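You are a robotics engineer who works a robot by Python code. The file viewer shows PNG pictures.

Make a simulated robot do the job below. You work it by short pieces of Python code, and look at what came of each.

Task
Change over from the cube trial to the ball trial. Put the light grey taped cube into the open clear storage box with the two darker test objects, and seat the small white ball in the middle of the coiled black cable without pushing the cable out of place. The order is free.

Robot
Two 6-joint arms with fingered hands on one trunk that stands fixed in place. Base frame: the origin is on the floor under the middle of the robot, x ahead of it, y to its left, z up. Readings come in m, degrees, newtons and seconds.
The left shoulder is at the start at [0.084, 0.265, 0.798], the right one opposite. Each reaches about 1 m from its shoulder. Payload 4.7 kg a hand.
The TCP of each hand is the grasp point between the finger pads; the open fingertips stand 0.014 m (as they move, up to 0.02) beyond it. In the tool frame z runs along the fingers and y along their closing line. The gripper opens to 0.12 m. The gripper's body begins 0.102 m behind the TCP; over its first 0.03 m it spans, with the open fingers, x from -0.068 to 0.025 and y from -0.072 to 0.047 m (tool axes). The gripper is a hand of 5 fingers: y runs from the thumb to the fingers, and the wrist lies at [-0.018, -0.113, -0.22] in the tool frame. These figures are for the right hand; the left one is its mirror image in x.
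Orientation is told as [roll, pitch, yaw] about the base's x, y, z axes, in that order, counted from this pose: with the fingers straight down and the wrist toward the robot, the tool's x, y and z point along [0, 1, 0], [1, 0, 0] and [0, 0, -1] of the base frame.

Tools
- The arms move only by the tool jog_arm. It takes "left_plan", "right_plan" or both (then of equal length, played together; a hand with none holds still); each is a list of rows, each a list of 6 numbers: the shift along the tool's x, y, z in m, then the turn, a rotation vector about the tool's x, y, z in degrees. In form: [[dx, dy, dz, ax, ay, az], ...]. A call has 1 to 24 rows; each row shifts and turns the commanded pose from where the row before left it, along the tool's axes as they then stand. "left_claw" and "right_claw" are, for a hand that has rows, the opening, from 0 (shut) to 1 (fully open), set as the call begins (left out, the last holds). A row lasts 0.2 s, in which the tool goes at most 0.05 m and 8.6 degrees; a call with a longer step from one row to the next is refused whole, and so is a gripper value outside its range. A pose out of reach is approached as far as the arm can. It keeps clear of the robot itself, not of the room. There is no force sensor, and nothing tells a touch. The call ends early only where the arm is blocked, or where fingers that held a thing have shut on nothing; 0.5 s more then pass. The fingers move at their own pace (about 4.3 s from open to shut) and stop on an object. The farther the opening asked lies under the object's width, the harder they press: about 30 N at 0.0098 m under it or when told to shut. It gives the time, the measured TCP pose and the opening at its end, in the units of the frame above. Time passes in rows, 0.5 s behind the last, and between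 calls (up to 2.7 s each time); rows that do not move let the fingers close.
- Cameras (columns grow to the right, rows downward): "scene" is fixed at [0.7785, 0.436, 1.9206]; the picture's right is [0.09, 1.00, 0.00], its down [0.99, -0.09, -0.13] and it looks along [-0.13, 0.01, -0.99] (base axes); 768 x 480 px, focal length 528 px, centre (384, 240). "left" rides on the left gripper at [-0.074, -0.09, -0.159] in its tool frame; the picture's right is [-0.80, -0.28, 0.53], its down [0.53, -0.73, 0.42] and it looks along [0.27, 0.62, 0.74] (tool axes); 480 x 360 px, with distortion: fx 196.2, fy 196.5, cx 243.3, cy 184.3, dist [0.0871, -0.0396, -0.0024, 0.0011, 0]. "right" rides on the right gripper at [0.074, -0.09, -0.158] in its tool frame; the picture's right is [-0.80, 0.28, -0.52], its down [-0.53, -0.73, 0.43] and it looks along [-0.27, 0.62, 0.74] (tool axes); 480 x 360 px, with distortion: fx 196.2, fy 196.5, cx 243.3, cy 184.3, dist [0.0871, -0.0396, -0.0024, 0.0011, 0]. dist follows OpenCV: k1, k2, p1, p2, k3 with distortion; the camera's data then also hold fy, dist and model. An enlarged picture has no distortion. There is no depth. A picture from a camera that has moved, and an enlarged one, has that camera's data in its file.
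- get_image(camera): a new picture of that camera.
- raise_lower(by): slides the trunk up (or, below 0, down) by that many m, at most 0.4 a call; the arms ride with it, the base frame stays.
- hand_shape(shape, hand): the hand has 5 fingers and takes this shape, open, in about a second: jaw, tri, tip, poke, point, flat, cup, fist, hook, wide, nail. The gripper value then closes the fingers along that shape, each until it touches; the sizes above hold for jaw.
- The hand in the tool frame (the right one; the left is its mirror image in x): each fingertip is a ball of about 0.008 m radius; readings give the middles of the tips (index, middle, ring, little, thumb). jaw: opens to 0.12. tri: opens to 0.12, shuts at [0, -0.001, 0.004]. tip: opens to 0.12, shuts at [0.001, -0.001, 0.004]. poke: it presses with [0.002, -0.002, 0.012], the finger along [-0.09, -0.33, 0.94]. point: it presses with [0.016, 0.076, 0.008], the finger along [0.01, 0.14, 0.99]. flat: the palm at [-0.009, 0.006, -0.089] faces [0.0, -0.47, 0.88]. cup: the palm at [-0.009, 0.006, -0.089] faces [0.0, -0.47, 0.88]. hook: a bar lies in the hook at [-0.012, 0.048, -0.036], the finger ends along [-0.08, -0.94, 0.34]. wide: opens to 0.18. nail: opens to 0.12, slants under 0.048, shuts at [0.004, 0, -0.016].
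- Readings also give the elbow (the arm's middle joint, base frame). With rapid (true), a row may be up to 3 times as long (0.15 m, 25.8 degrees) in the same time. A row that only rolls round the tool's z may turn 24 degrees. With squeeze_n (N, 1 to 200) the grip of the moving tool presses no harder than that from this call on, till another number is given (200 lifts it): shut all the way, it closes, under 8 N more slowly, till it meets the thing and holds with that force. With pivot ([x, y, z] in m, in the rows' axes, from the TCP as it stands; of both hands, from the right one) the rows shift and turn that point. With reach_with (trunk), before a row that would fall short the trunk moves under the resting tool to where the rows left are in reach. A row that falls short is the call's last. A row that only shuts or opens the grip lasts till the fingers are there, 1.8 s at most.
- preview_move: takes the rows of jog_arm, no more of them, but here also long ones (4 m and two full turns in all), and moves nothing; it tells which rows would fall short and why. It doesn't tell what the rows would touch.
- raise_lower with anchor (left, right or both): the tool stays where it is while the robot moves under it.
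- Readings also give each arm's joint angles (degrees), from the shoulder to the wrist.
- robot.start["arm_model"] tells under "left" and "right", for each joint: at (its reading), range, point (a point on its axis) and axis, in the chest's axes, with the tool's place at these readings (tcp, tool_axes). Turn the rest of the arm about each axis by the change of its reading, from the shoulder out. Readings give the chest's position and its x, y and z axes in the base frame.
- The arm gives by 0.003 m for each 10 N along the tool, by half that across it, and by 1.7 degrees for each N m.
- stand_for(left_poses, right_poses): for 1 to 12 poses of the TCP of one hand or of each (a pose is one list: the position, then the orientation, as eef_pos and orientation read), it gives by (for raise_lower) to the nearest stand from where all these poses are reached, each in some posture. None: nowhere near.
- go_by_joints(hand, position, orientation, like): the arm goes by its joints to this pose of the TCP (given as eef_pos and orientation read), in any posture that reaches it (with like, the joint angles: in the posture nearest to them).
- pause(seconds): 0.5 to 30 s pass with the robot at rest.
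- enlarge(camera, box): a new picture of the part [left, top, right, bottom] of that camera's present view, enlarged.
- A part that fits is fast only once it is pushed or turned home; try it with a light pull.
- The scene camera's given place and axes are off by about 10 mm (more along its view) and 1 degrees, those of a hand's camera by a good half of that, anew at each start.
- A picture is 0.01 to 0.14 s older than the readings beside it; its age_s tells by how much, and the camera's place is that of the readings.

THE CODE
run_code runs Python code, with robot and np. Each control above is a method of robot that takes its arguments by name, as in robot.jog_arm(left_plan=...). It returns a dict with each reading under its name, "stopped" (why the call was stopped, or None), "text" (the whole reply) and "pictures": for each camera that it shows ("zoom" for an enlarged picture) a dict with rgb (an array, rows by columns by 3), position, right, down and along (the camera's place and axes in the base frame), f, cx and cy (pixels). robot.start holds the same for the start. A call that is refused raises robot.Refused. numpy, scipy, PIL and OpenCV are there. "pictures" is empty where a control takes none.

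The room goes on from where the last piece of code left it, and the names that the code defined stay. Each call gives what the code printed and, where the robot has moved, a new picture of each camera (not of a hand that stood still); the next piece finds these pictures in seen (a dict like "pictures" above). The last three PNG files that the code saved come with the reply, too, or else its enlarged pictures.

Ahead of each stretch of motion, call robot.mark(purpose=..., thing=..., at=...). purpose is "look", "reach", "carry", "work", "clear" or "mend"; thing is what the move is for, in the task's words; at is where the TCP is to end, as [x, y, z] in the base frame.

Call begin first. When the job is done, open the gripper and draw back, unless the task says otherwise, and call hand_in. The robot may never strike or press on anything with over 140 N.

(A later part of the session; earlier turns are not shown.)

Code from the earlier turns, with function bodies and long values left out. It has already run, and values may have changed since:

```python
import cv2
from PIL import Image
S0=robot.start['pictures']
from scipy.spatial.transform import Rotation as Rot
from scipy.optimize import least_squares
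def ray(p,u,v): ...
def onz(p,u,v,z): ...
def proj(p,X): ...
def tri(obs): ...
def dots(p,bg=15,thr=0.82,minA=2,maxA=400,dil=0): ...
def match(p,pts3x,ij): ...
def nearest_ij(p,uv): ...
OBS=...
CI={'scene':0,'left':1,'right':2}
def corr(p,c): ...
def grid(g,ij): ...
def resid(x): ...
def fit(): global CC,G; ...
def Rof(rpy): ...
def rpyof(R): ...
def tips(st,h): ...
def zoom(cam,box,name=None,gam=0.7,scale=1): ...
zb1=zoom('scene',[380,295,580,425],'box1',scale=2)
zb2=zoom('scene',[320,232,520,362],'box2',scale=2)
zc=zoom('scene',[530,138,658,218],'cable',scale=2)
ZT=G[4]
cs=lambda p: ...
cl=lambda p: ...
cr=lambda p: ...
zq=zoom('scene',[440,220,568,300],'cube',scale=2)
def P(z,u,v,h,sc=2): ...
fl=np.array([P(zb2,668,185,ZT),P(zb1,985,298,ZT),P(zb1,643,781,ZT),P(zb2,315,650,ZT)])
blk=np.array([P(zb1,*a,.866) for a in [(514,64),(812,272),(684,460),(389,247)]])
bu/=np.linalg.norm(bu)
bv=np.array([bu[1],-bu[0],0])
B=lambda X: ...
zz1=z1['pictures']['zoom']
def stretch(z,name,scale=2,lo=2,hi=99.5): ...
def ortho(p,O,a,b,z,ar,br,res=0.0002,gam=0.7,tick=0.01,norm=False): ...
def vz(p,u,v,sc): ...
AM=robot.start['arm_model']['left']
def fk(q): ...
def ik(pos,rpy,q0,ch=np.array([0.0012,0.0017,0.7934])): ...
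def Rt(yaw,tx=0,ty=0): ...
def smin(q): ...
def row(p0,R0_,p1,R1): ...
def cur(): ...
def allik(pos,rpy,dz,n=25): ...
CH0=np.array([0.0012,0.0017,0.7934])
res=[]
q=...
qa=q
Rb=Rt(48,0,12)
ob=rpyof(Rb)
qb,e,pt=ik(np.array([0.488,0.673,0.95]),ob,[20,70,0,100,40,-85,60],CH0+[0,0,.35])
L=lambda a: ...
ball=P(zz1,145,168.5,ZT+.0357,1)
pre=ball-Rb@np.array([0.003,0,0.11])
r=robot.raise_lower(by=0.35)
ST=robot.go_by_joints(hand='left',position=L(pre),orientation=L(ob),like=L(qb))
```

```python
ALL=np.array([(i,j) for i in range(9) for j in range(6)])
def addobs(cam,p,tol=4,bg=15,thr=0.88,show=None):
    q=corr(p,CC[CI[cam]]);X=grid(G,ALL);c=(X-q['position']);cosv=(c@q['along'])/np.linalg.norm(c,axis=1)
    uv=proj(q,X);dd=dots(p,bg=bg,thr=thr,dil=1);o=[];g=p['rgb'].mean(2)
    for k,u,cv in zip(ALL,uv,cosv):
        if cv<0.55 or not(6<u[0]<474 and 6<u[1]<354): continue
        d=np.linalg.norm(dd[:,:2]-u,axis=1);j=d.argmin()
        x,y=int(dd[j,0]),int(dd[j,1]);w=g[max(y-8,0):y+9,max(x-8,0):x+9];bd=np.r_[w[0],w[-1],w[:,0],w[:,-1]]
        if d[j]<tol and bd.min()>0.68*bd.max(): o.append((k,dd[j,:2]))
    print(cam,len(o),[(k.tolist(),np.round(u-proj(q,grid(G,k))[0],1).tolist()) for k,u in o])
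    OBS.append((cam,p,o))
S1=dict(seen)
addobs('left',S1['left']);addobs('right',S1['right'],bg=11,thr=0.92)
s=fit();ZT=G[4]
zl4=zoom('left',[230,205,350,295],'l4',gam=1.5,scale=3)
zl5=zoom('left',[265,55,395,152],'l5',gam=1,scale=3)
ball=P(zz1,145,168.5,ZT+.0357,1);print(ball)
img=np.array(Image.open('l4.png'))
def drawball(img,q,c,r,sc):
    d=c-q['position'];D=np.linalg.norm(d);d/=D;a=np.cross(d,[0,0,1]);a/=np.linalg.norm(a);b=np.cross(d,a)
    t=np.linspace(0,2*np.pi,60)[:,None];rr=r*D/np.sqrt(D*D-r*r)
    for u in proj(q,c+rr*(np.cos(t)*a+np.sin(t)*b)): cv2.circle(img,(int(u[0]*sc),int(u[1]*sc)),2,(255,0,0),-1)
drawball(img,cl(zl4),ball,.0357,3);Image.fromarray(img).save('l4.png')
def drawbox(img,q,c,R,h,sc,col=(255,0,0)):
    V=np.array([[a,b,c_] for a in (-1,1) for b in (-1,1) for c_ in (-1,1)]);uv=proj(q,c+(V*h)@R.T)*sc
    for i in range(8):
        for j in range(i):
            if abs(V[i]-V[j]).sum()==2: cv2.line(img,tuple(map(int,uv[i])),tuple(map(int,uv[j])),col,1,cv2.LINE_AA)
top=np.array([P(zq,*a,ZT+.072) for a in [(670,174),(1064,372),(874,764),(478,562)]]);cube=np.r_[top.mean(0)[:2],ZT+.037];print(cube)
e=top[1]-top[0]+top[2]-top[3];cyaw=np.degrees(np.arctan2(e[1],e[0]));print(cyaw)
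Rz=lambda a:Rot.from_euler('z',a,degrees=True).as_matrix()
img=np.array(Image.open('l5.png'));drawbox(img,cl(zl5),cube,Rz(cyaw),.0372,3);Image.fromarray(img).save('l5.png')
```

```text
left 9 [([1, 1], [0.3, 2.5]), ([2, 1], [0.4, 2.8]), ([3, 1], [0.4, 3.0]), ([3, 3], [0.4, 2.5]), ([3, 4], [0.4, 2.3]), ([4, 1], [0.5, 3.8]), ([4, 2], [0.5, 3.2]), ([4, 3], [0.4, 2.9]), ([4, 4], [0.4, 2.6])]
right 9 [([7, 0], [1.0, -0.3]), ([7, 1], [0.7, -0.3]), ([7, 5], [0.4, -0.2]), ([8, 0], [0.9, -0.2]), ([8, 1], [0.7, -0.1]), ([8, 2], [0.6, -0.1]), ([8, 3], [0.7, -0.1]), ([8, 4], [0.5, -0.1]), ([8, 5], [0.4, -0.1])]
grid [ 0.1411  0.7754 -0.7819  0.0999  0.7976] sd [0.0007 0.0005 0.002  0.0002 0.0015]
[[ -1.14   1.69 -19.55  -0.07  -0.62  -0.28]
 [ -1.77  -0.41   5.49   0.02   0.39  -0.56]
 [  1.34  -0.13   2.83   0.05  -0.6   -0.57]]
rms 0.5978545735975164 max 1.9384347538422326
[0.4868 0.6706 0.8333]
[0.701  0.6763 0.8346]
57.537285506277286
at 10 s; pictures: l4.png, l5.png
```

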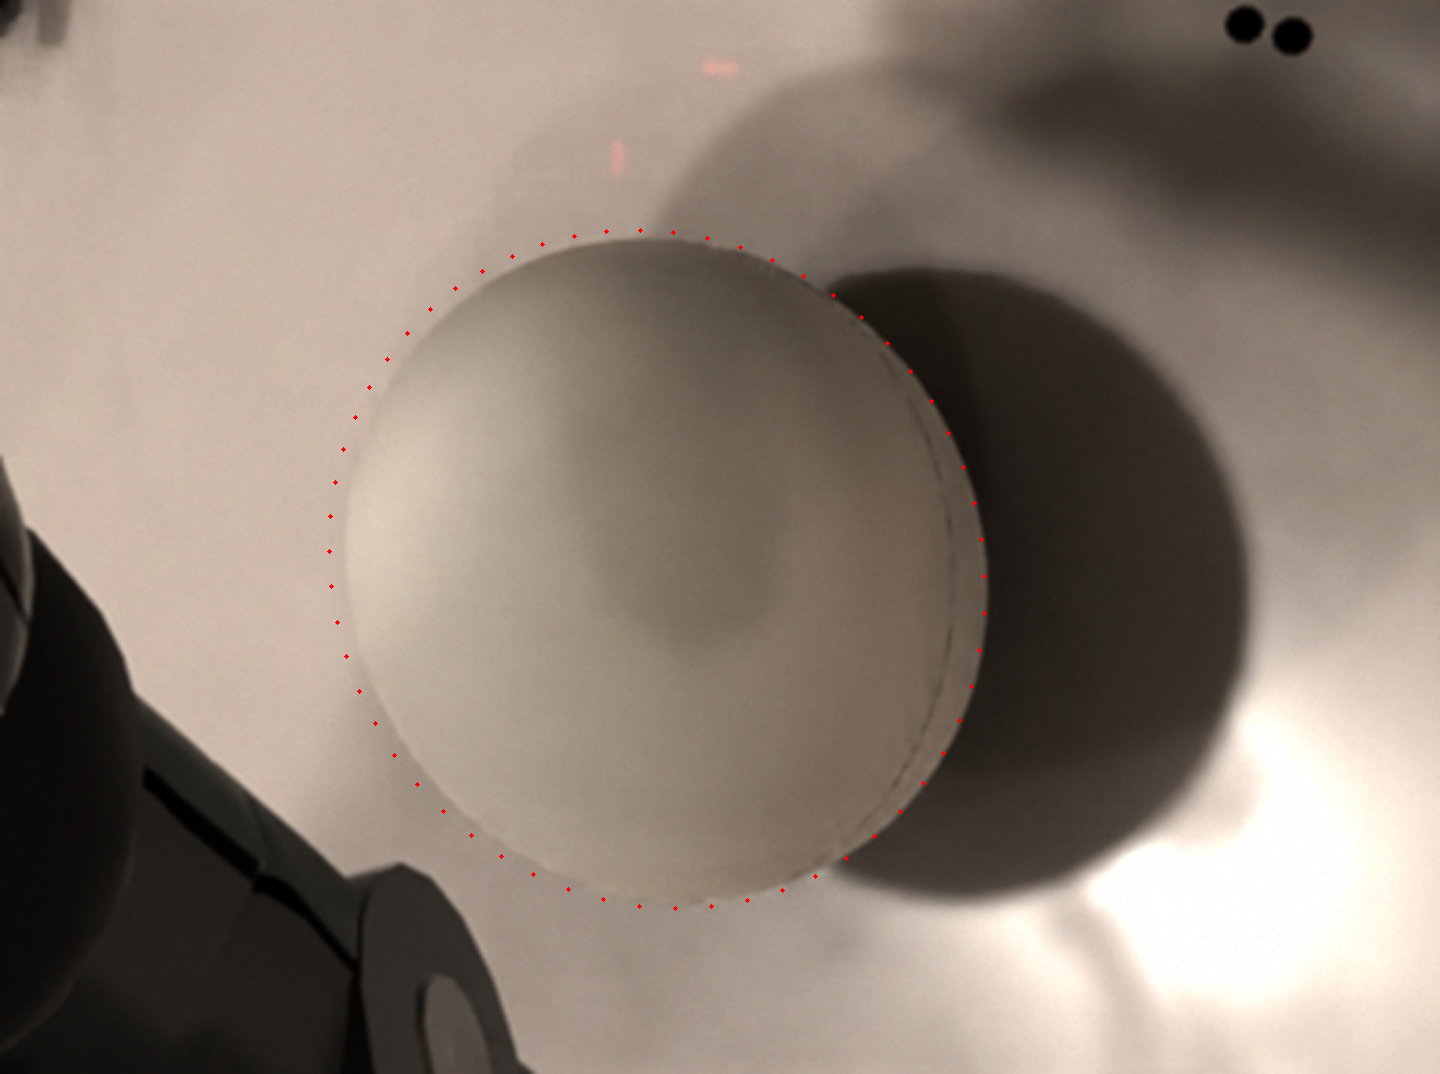

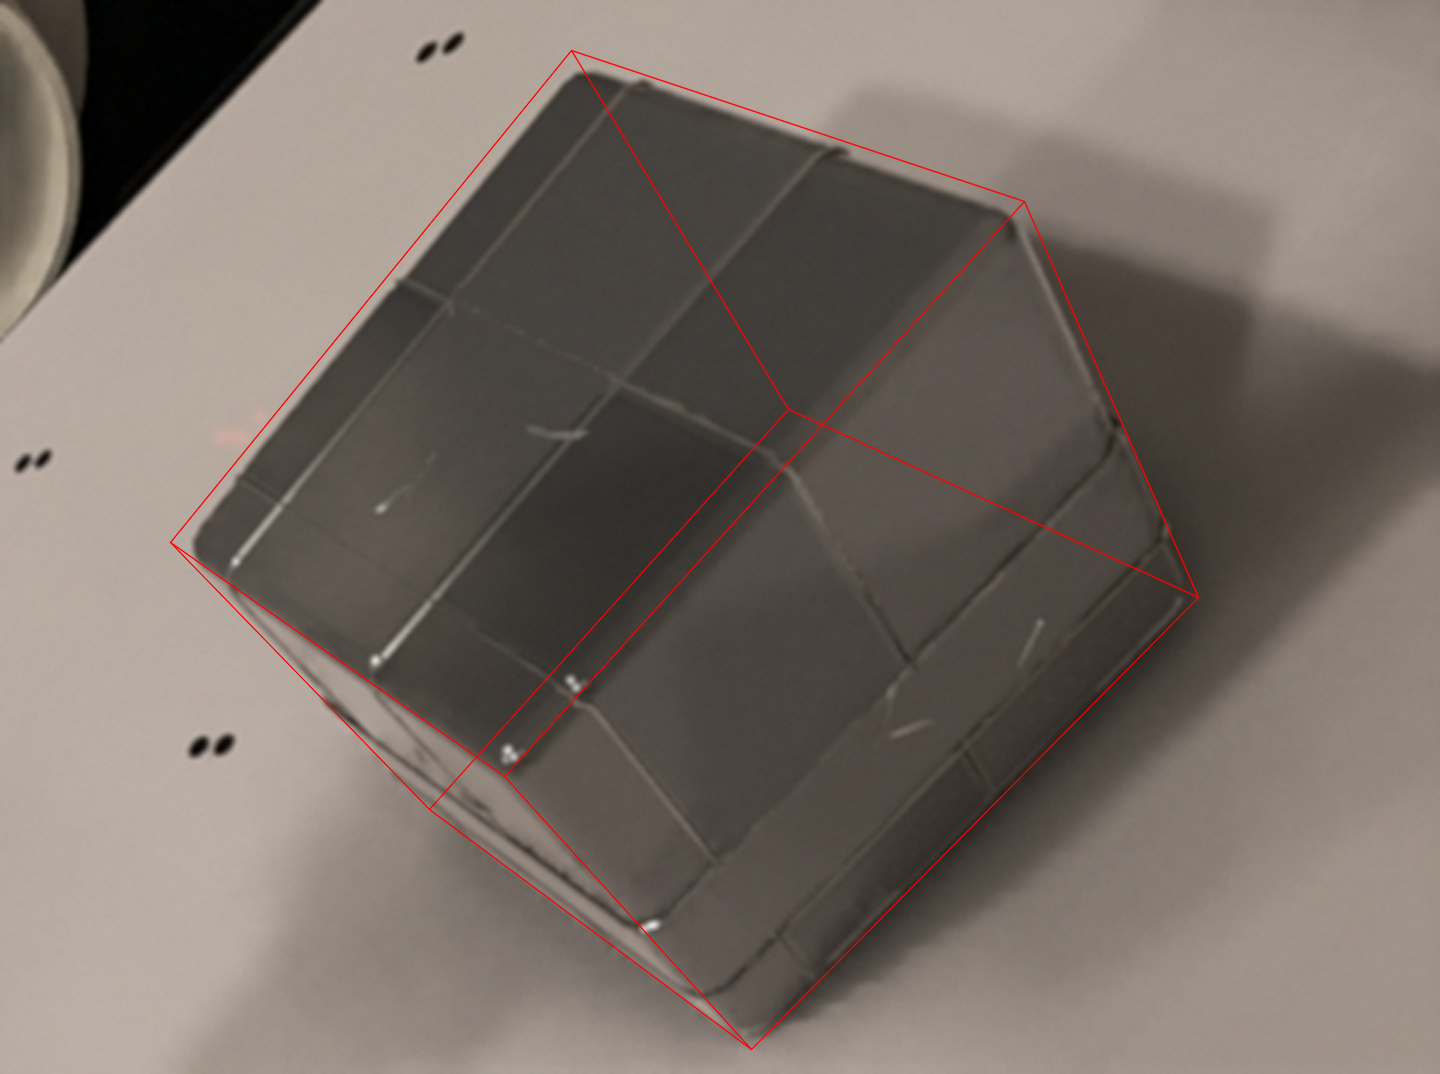

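```python
from scipy.spatial.transform import Slerp
CMD=[pre.copy(),Rb.copy()]
def path(wps,vmax=0.03,amax=0.012,wmax=5.0,blend=0.03,start=None,vend=None):
    """smooth rows through waypoints [(p,R),...] with rounded corners and eased ends"""
    pts=[tuple(start or CMD)]+list(wps)
    Pp=np.array([w[0] for w in pts]);Rr=Rot.from_matrix([w[1] for w in pts])
    seg=np.maximum(np.linalg.norm(np.diff(Pp,axis=0),axis=1),np.degrees((Rr[:-1].inv()*Rr[1:]).magnitude())/wmax*vmax)
    S=np.r_[0,np.cumsum(np.maximum(seg,1e-6))];sl=Slerp(S,Rr);T=S[-1]
    lin=lambda s:np.array([np.interp(s,S,Pp[:,k]) for k in range(3)])
    def pos(s):
        for k in range(1,len(S)-1):
            b=min(blend,seg[k-1]/2,seg[k]/2)
            if abs(s-S[k])<b:
                t=(s-S[k]+b)/(2*b);return (1-t)**2*lin(S[k]-b)+2*t*(1-t)*Pp[k]+t*t*lin(S[k]+b)
        return lin(s)
    for n in range(1,200):
        v=np.minimum(vmax,np.minimum((np.arange(n)+.6)*amax,(np.arange(n)[::-1]+.6)*(vend or amax)))
        if v.sum()>=T: break
    ss=np.clip(np.cumsum(v)*T/v.sum(),0,T);rows=[];p0,R0_=pts[0]
    for s in ss:
        p1,R1=pos(s),sl(s).as_matrix();rows.append(row(p0,R0_,p1,R1));p0,R0_=p1,R1
    return rows
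def show():
    print('stopped',ST['stopped'],'t',ST['time'],'pos',ST['left_eef_pos'],ST['left_orientation'],'cmd',CMD[0],rpyof(CMD[1]),'gap',ST['left_finger_gap'],'\ntips',ST['left_fingertips'],'\nq',ST['left_joint angles'],'elbow',ST['left_elbow'])
def go(wps,claw=None,sq=None,**kw):
    global ST
    rows=path(wps,**kw);assert len(rows)<=24,len(rows)
    pv=robot.preview_move(left_plan=rows)['text']
    if 'would fall short' in pv: raise RuntimeError(pv)
    a={}
    if claw is not None:a['left_claw']=float(claw)
    if sq is not None:a['squeeze_n']=sq
    ST=robot.jog_arm(left_plan=rows,**a);CMD[:]=[np.array(wps[-1][0]),wps[-1][1]];print(len(rows),'rows');show()
def grip(claw,sq=None,n=1):
    global ST
    a={} if sq is None else {'squeeze_n':sq}
    ST=robot.jog_arm(left_plan=[[0]*6]*n,left_claw=float(claw),**a);show()
ball=tri([(cs(zz1),145,168.5),(cl(zl4),666/3,566/3)])[0];print(ball)
gp=ball-Rb@np.array([0.003,0,0.007])
robot.mark(purpose='reach',thing='small white ball',at=L(gp))
go([(gp,Rb)],claw=0.76,vmax=0.025,amax=0.008)
```

```text
[0.4854 0.6719 0.8272]
8 rows
stopped None t 11.9 pos [0.4875, 0.6689, 0.834] [12.0, 0.3, 47.8] cmd [0.4886 0.669  0.8334] [12.  0. 48.] gap 0.0907 
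tips [[-0.0075, 0.0548, 0.0045], [0.0134, 0.0545, 0.0052], [0.0328, 0.0545, 0.0004], [0.0507, 0.0563, -0.0171], [0.0004, -0.055, 0.0039]] 
q [4.7, 69.5, 0.0, 113.9, 33.8, -98.1, 60.9] elbow [0.1252, 0.664, 0.9942]
at 12 s; pictures: scene, left
```

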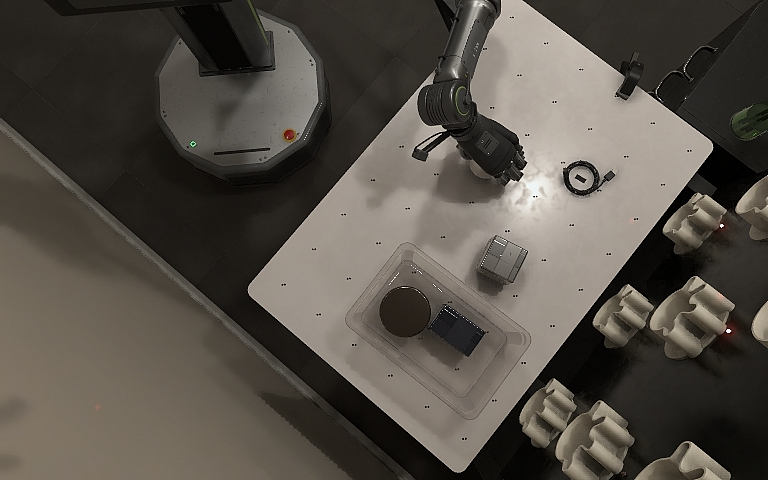

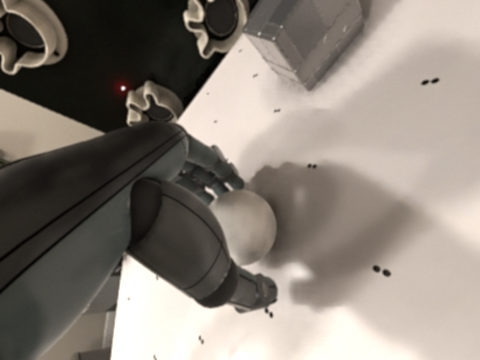

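```python
S2=dict(seen)
addobs('left',S2['left'],bg=21)
s=fit();ZT=G[4]
ball=P(zz1,145,168.5,ZT+.035,1);p,R=cur();print(ball,R.T@(ball-p))
zl6=zoom('left',[150,140,350,320],'l6',gam=1,scale=3)
img=np.array(Image.open('l6.png'));drawball(img,cl(zl6),ball,.035,3)
for t in tips(ST,'left'): drawball(img,cl(zl6),t,.008,3)
Image.fromarray(img).save('l6.png')
```

```text
left 5 [([0, 2], [0.9, -0.5]), ([2, 1], [0.4, -1.4]), ([3, 4], [0.7, -0.4]), ([4, 3], [0.3, -1.0]), ([4, 4], [0.4, -0.4])]
grid [ 0.1414  0.7759 -0.7824  0.1     0.7973] sd [0.0006 0.0005 0.0019 0.0001 0.0014]
[[ -1.32   2.06 -20.52  -0.09  -0.61  -0.25]
 [ -1.54  -0.19   5.45   0.08   0.34  -0.58]
 [  1.85  -0.12   3.22   0.05  -0.59  -0.53]]
rms 0.6815251204668393 max 2.417302725193216
[0.4872 0.671  0.8323] [0.0012 0.0014 0.002 ]
at 12 s; pictures: l6.png
```

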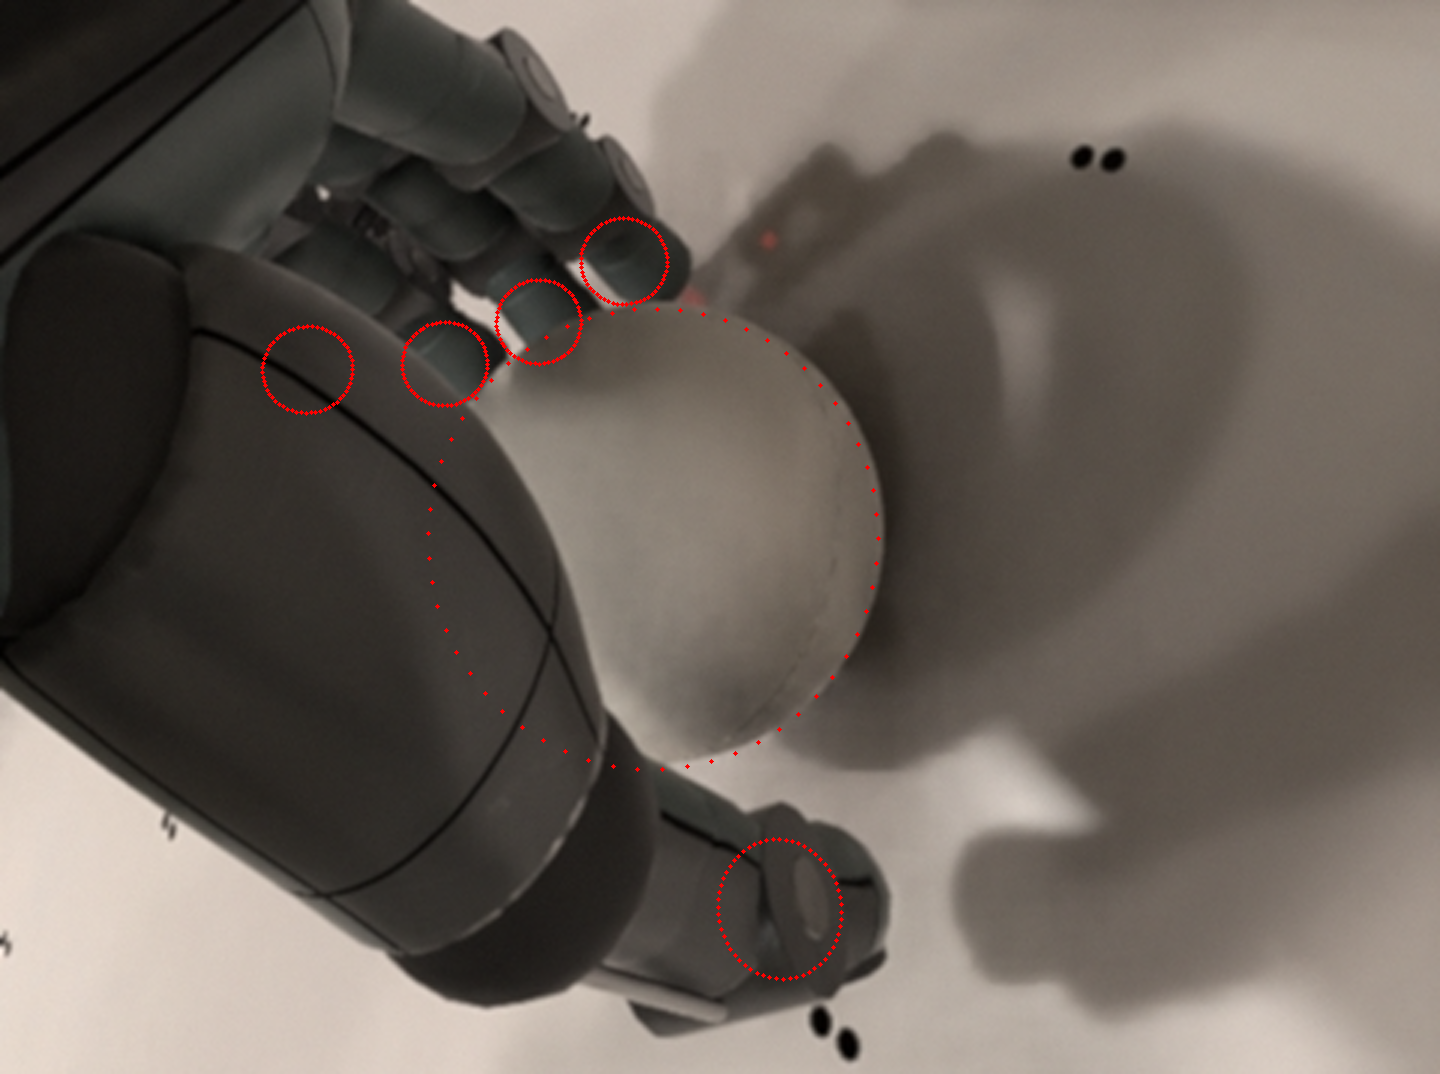

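```python
grip(0.058/0.12,sq=12)
zl7=zoom('left',[150,140,350,320],'l7',gam=1,scale=3)
img=np.array(Image.open('l7.png'));drawball(img,cl(zl7),ball,.035,3)
for t in tips(ST,'left'): drawball(img,cl(zl7),t,.008,3)
Image.fromarray(img).save('l7.png')
```

```text
stopped None t 13.2 pos [0.4876, 0.669, 0.8341] [12.0, 0.2, 47.8] cmd [0.4886 0.669  0.8334] [12.  0. 48.] gap 0.0619 
tips [[-0.0075, 0.0409, 0.0047], [0.013, 0.0406, 0.0046], [0.0318, 0.0358, 0.0], [0.0513, 0.0371, -0.0143], [0.0006, -0.0399, 0.0031]] 
q [4.7, 69.5, 0.0, 113.9, 33.8, -98.1, 60.9] elbow [0.1252, 0.664, 0.9942]
at 13 s; pictures: scene, left, l7.png
```

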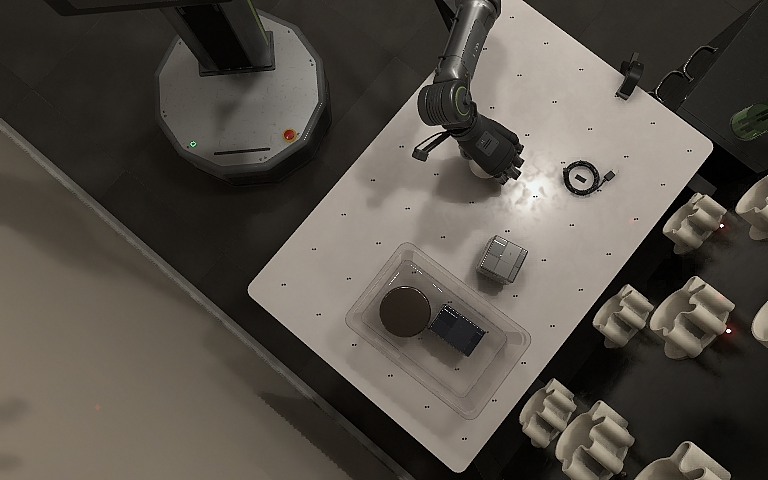

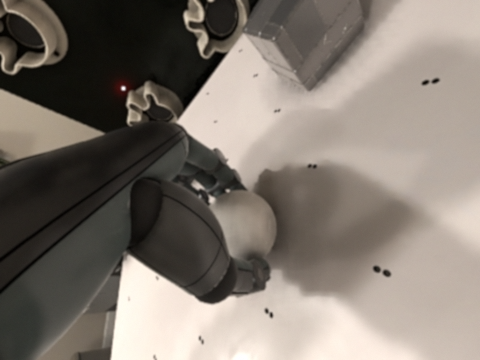

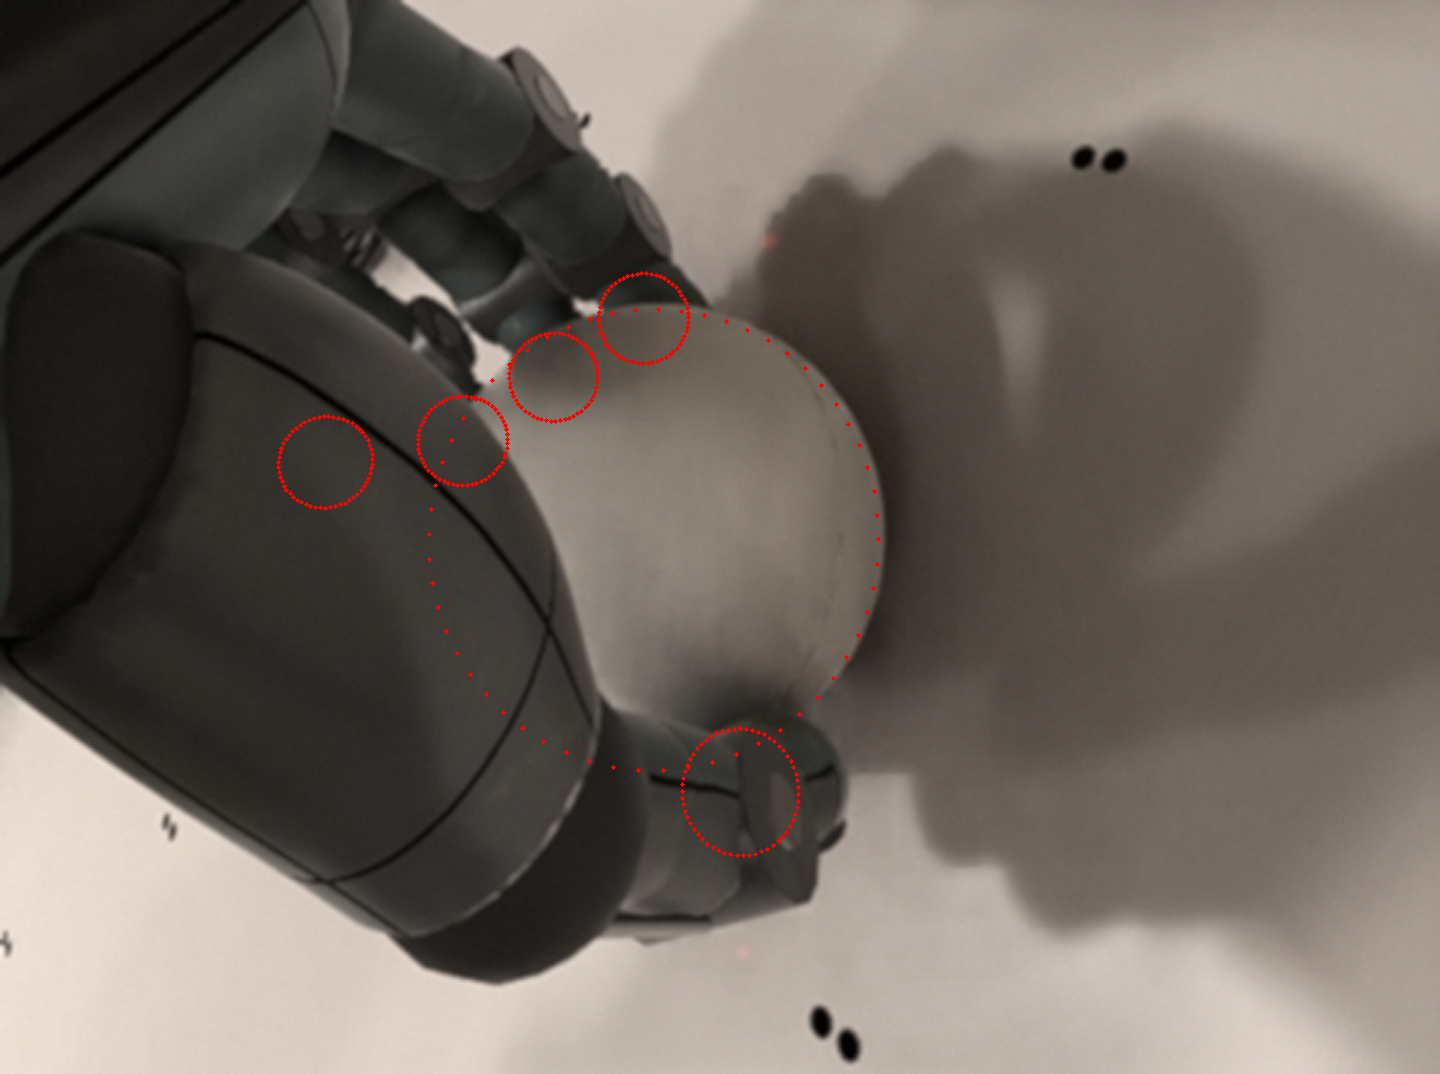

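```python
cab=P(zc,619,482,ZT+.007);print(cab)
bt=np.array([0.001,0.002,0.002])
Rc=Rt(24,0,12)
over=np.r_[cab[:2],ZT+.035+.04]-Rc@bt
robot.mark(purpose='carry',thing='small white ball',at=L(over-[0,0,.04]))
go([(CMD[0]+[0,0,.06],Rb),(over+[0,0,.025],Rc),(over,Rc)],vmax=0.035,amax=0.01,blend=0.04)
S3=dict(robot.get_image(camera='left')['pictures'])
zl8=zoom('left',[170,160,370,340],'l8',gam=1,scale=3)
zc2=zoom('scene',[530,125,658,215],'c2',scale=2)
```

```text
[0.535  0.8812 0.8043]
12 rows
stopped None t 16.0 pos [0.5336, 0.8788, 0.8753] [11.8, 0.2, 24.0] cmd [0.5337 0.8791 0.874 ] [12.  0. 24.] gap 0.0616 
tips [[-0.007, 0.0396, 0.0045], [0.013, 0.0406, 0.0046], [0.0318, 0.0341, 0.0005], [0.0513, 0.0371, -0.0143], [0.0006, -0.0397, 0.0023]] 
q [8.3, 80.5, 0.0, 71.6, 61.8, -59.4, 8.2] elbow [0.1355, 0.6871, 1.0801]
at 16 s; pictures: scene, left, l8.png, c2.png
```

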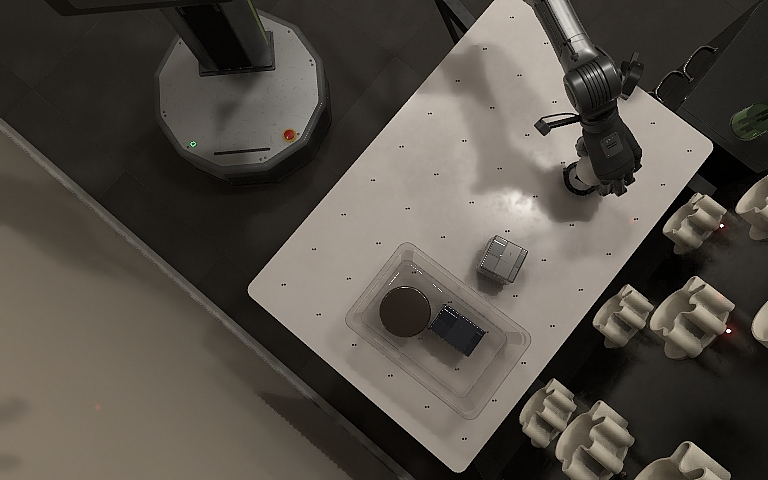

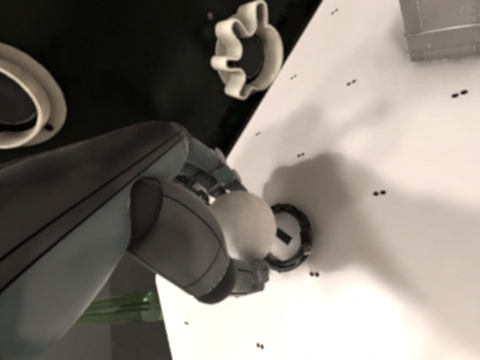

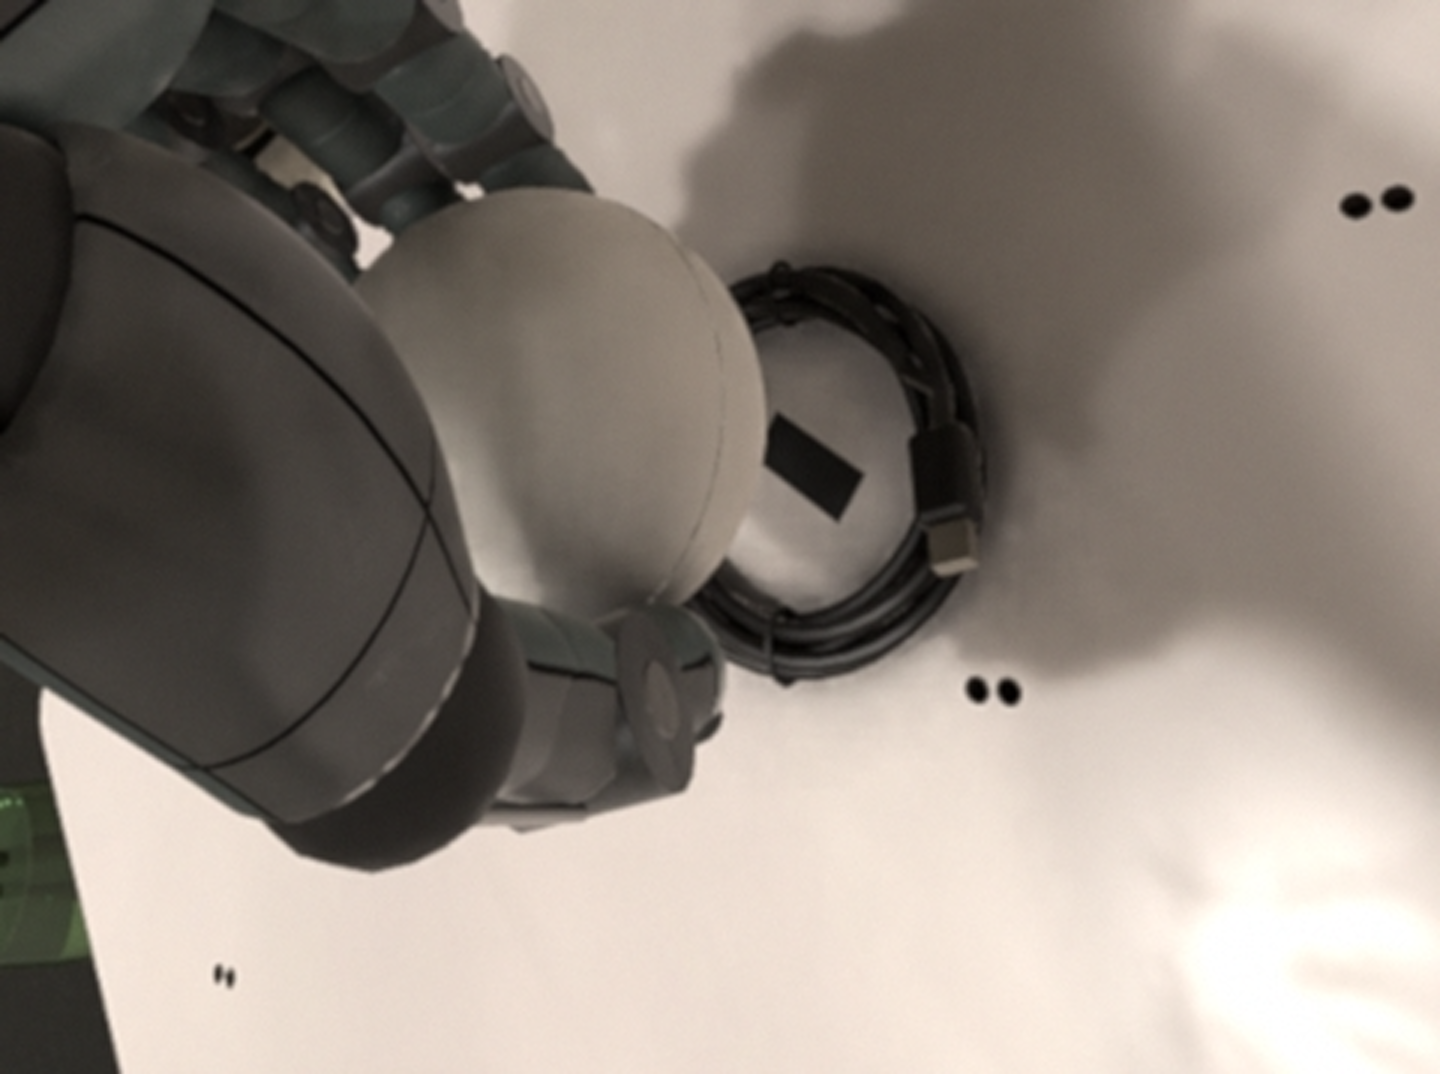

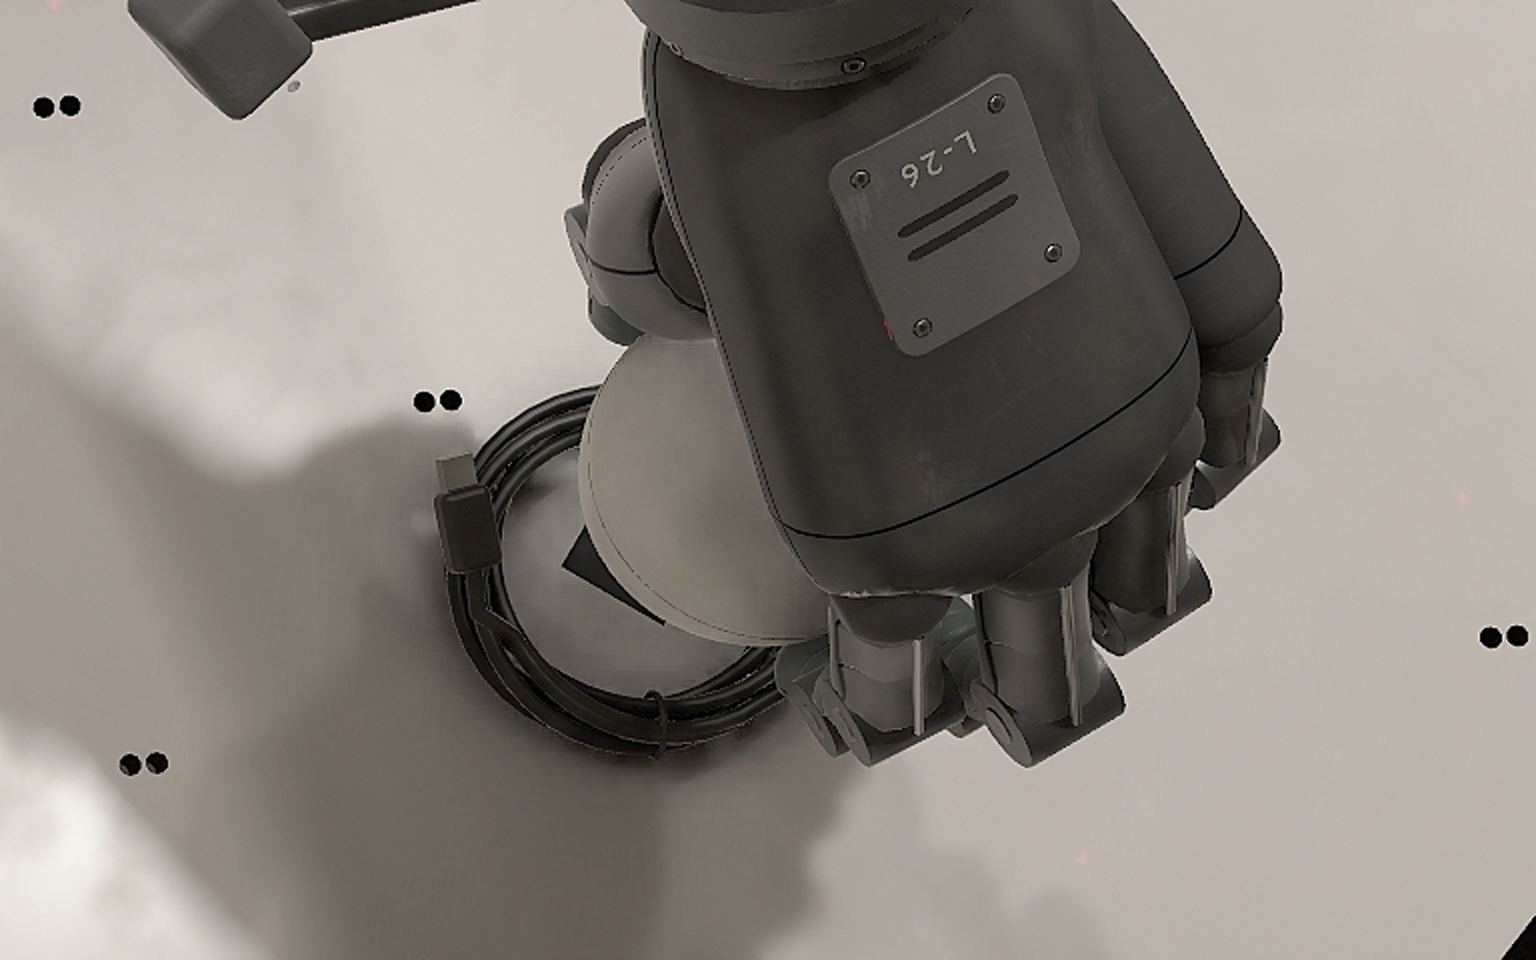

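```python
addobs('left',S3['left'],bg=21)
s=fit();ZT=G[4]
def fitball(obs,c0,r0=None):
    def f(x):
        r=[]
        for q,u,v in obs:
            o,d=ray(q,u,v);w=x[:3]-o;r.append(np.linalg.norm(w-(w@d)*d)-(r0 or x[3]))
        return np.array(r)*1000
    s=least_squares(f,np.r_[c0,.035] if r0 is None else c0);return s.x,np.round(s.fun,2)
ob1=[(cs(zc2),u/2,v/2) for u,v in [(636,342),(579,470),(602,556),(665,622),(752,645),(810,637)]]+[(cl(zl8),u/3,v/3) for u,v in [(372,262),(530,187),(680,238),(766,415),(726,556),(690,597)]]
print(fitball(ob1,over));bc,e=fitball(ob1,over,.035);print(bc,e)
cab=P(zc,619,482,ZT+.007);print('coil',cab,'tape',P(zc,608,489,ZT),onz(cl(zl8),808/3,467/3,ZT))
print('plug tip',tri([(cs(zc2),454/2,457/2),(cl(zl8),956/3,564/3)]))
p,R=cur();print('ball in tool',R.T@(bc-p))
```

```text
left 7 [([0, 4], [-0.2, -0.2]), ([1, 3], [-0.7, -0.5]), ([3, 3], [-0.5, -1.1]), ([3, 5], [-0.4, -0.4]), ([4, 4], [-0.2, -1.2]), ([4, 5], [-0.3, -0.7]), ([5, 5], [0.0, -1.2])]
grid [ 0.142   0.7761 -0.7844  0.1     0.7979] sd [0.0005 0.0004 0.0007 0.0001 0.0014]
[[ -2.16   2.44 -21.21  -0.07  -0.61  -0.14]
 [ -0.88  -0.24   5.02   0.16   0.31  -0.48]
 [  2.62   0.5    2.61  -0.01  -0.55  -0.45]]
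rms 0.7116148902637868 max 2.9318696221138554
(array([0.5335, 0.8811, 0.8758, 0.0348]), array([-0.19, -0.22, -0.32,  0.33,  0.05, -0.41,  0.01,  0.24,  0.08,  0.03,  0.22,  0.17]))
[0.5334 0.8815 0.8756] [-0.3  -0.17 -0.24  0.34 -0.05 -0.6  -0.19  0.24  0.17  0.04  0.08 -0.04]
coil [0.5359 0.8806 0.8049] tape [0.5355 0.8811 0.7979] [0.5355 0.881  0.7979]
plug tip (array([0.5137, 0.8399, 0.8234]), [np.float64(1.1672649765391368e-05), np.float64(1.1672649765202464e-05)])
ball in tool [0.0025 0.0009 0.0002]
at 16 s; pictures: none, as the robot has not moved
```

```python
pl=CMD[0]+[0.0023,0.0002,-0.0415]
robot.mark(purpose='carry',thing='small white ball',at=L(pl))
go([(pl,Rc)],vmax=0.014,amax=0.008,vend=0.003)
zl9=zoom('left',[170,160,370,340],'l9',gam=1,scale=3)
zc3=zoom('scene',[530,125,658,215],'c3',scale=2)
```

```text
6 rows
stopped None t 17.9 pos [0.5364, 0.8796, 0.8323] [11.9, 0.1, 24.0] cmd [0.536  0.8793 0.8325] [12.  0. 24.] gap 0.0616 
tips [[-0.007, 0.04, 0.0036], [0.013, 0.0406, 0.0046], [0.0318, 0.0341, 0.0005], [0.0513, 0.0371, -0.0143], [0.0006, -0.0399, 0.0034]] 
q [8.7, 76.1, 0.0, 69.7, 58.0, -57.6, 7.2] elbow [0.1374, 0.6798, 1.0455]
at 18 s; pictures: scene, left, l9.png, c3.png
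```

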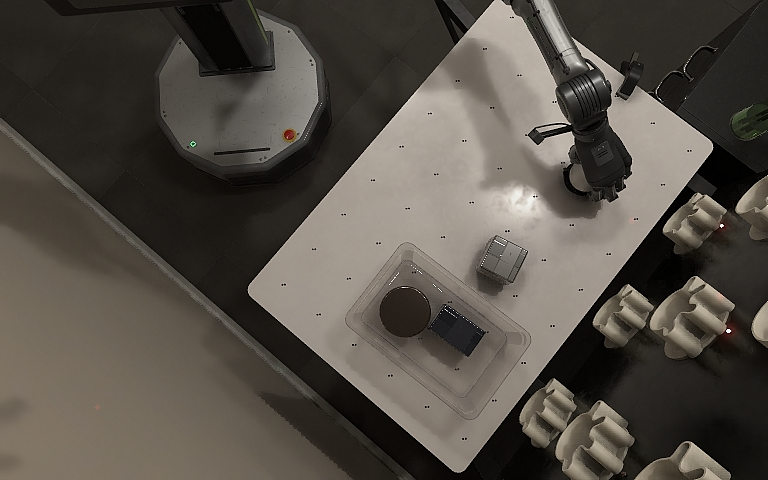

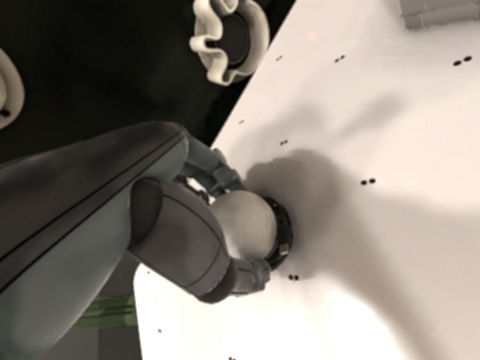

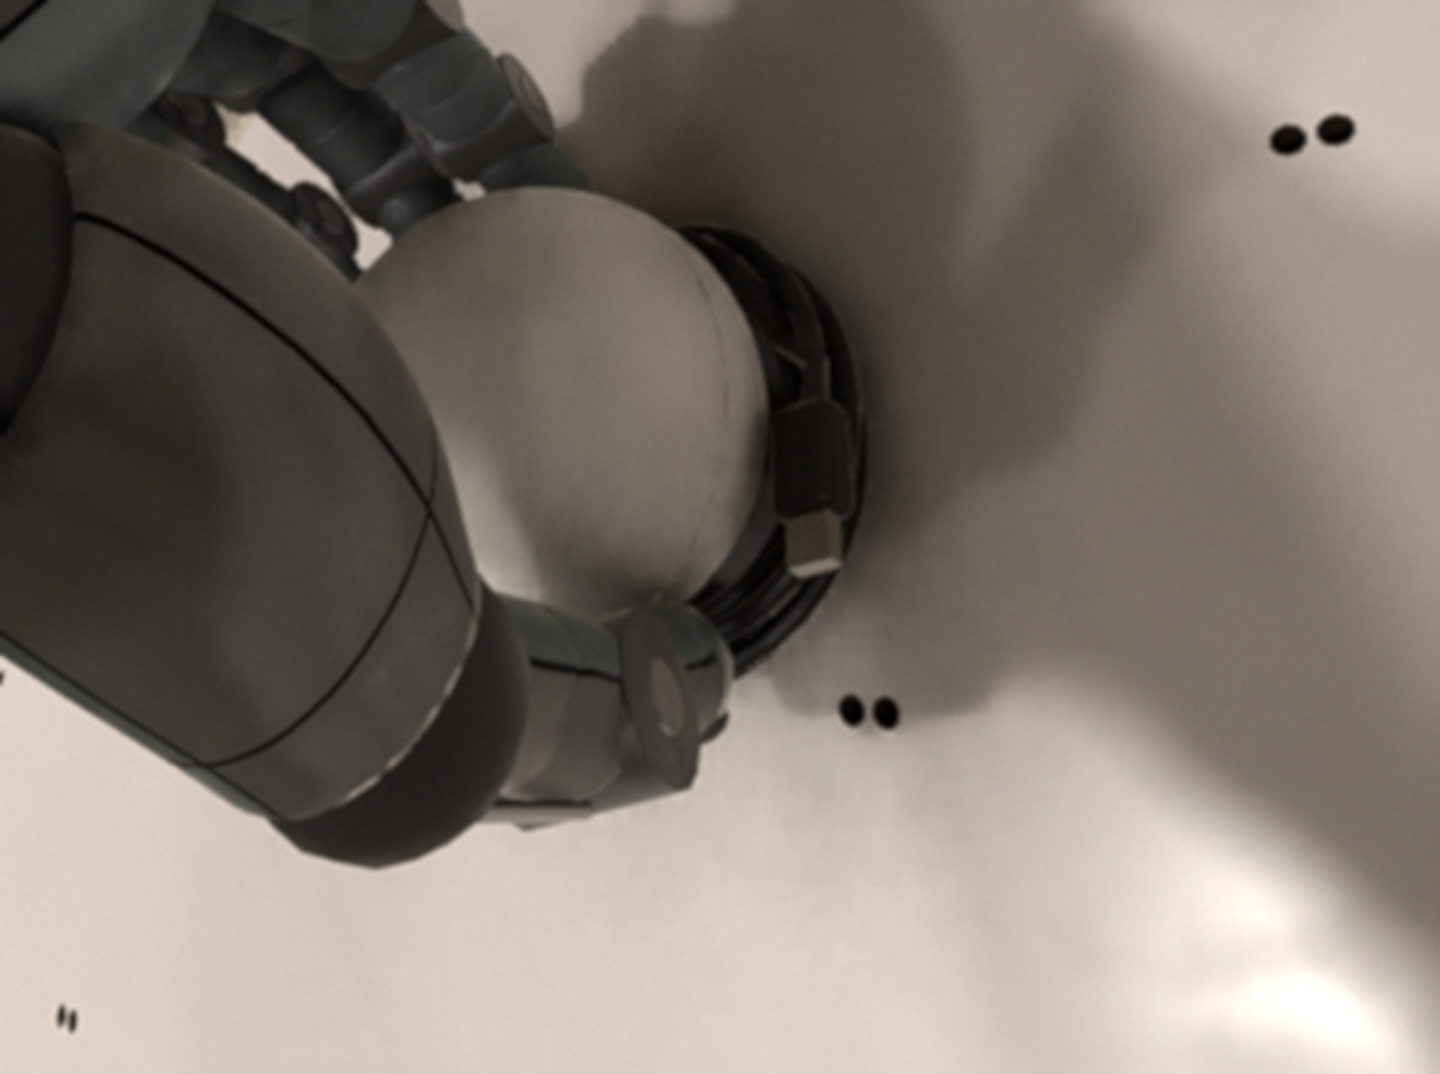

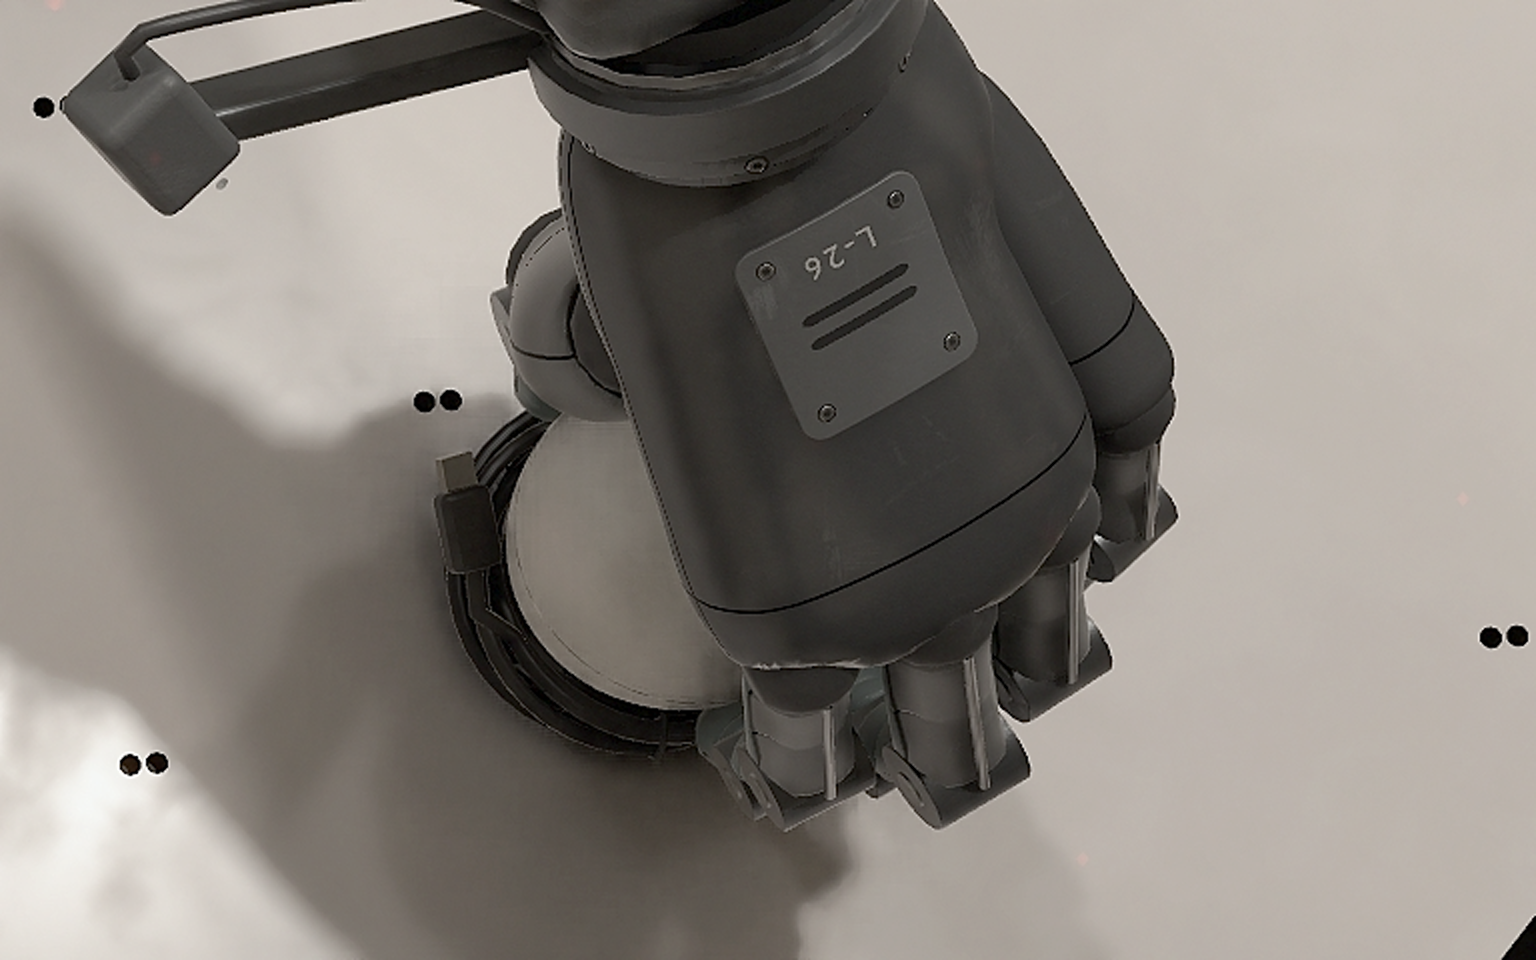

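```python
def boxgeo():
    global fl,bu,bv,blk,cube,cyaw,byaw
    fl=np.array([P(zb2,668,185,ZT),P(zb1,985,298,ZT),P(zb1,643,781,ZT),P(zb2,315,650,ZT)])
    bu=(fl[1]-fl[0]+fl[2]-fl[3]);bu/=np.linalg.norm(bu);bv=np.array([bu[1],-bu[0],0]);byaw=np.degrees(np.arctan2(bu[1],bu[0]))
    blk=np.array([P(zb1,*a,ZT+.067) for a in [(514,64),(812,272),(684,460),(389,247)]])
    top=np.array([P(zq,*a,ZT+.072) for a in [(670,174),(1064,372),(874,764),(478,562)]]);cube=np.r_[top.mean(0)[:2],ZT+.037]
    e=top[1]-top[0]+top[2]-top[3];cyaw=np.degrees(np.arctan2(e[1],e[0]))
    print('cube',cube,cyaw,'box',fl[0],byaw,B(blk).ravel())
boxgeo()
tgt=fl[0]+0.192*bu+0.134*bv
for tx in (0,-5,-8):
    Rq=Rt(cyaw,tx,0);Rx=Rt(byaw+.5,tx,0)
    wp=[CMD,(CMD[0]+[0,0,.1],Rc),(np.r_[cube[:2],.93],Rq),(np.r_[cube[:2],.854],Rq),(np.r_[cube[:2],.99],Rq),(np.r_[tgt[:2],.99],Rx),(np.r_[tgt[:2],.856],Rx)]
    print(tx,robot.preview_move(left_plan=[row(*a,*b) for a,b in zip(wp,wp[1:])])['text'])
    print(ik(np.r_[tgt[:2],.856],rpyof(Rx),[60,30,0,40,0,-70,45],CH0+[0,0,.35])[:2])
```

```text
cube [0.7023 0.6755 0.8349] 57.39555899100842 box [0.6733 0.4808 0.7979] 47.40182855308619 [0.1224 0.0342 0.2202 0.0302 0.2221 0.0917 0.1249 0.0946]
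0 every row is in reach
left fingertips at the last pose, as now bent (base frame): [[0.934, 0.556, 0.852], [0.92, 0.571, 0.851], [0.901, 0.578, 0.856], [0.889, 0.593, 0.87], [0.875, 0.502, 0.852]]
(array([ 70.6684,  29.8031,   0.    ,  18.9332,  -2.2948, -64.4812,  41.1501]), np.float64(5.276978750002871e-09))
-5 every row is in reach
left fingertips at the last pose, as now bent (base frame): [[0.934, 0.557, 0.855], [0.92, 0.571, 0.854], [0.901, 0.578, 0.859], [0.888, 0.592, 0.873], [0.875, 0.502, 0.848]]
(array([ 63.6482,  28.994 ,   0.    ,  33.9093,  -5.3593, -68.9755,  43.5131]), np.float64(5.133748654317962e-11))
-8 every row is in reach
left fingertips at the last pose, as now bent (base frame): [[0.934, 0.557, 0.857], [0.92, 0.571, 0.857], [0.901, 0.578, 0.861], [0.887, 0.591, 0.875], [0.876, 0.502, 0.846]]
(array([ 61.0244,  28.4368,   0.    ,  39.0969,  -7.678 , -69.509 ,  44.7947]), np.float64(3.626653189436486e-11))
at 18 s; pictures: scene
```

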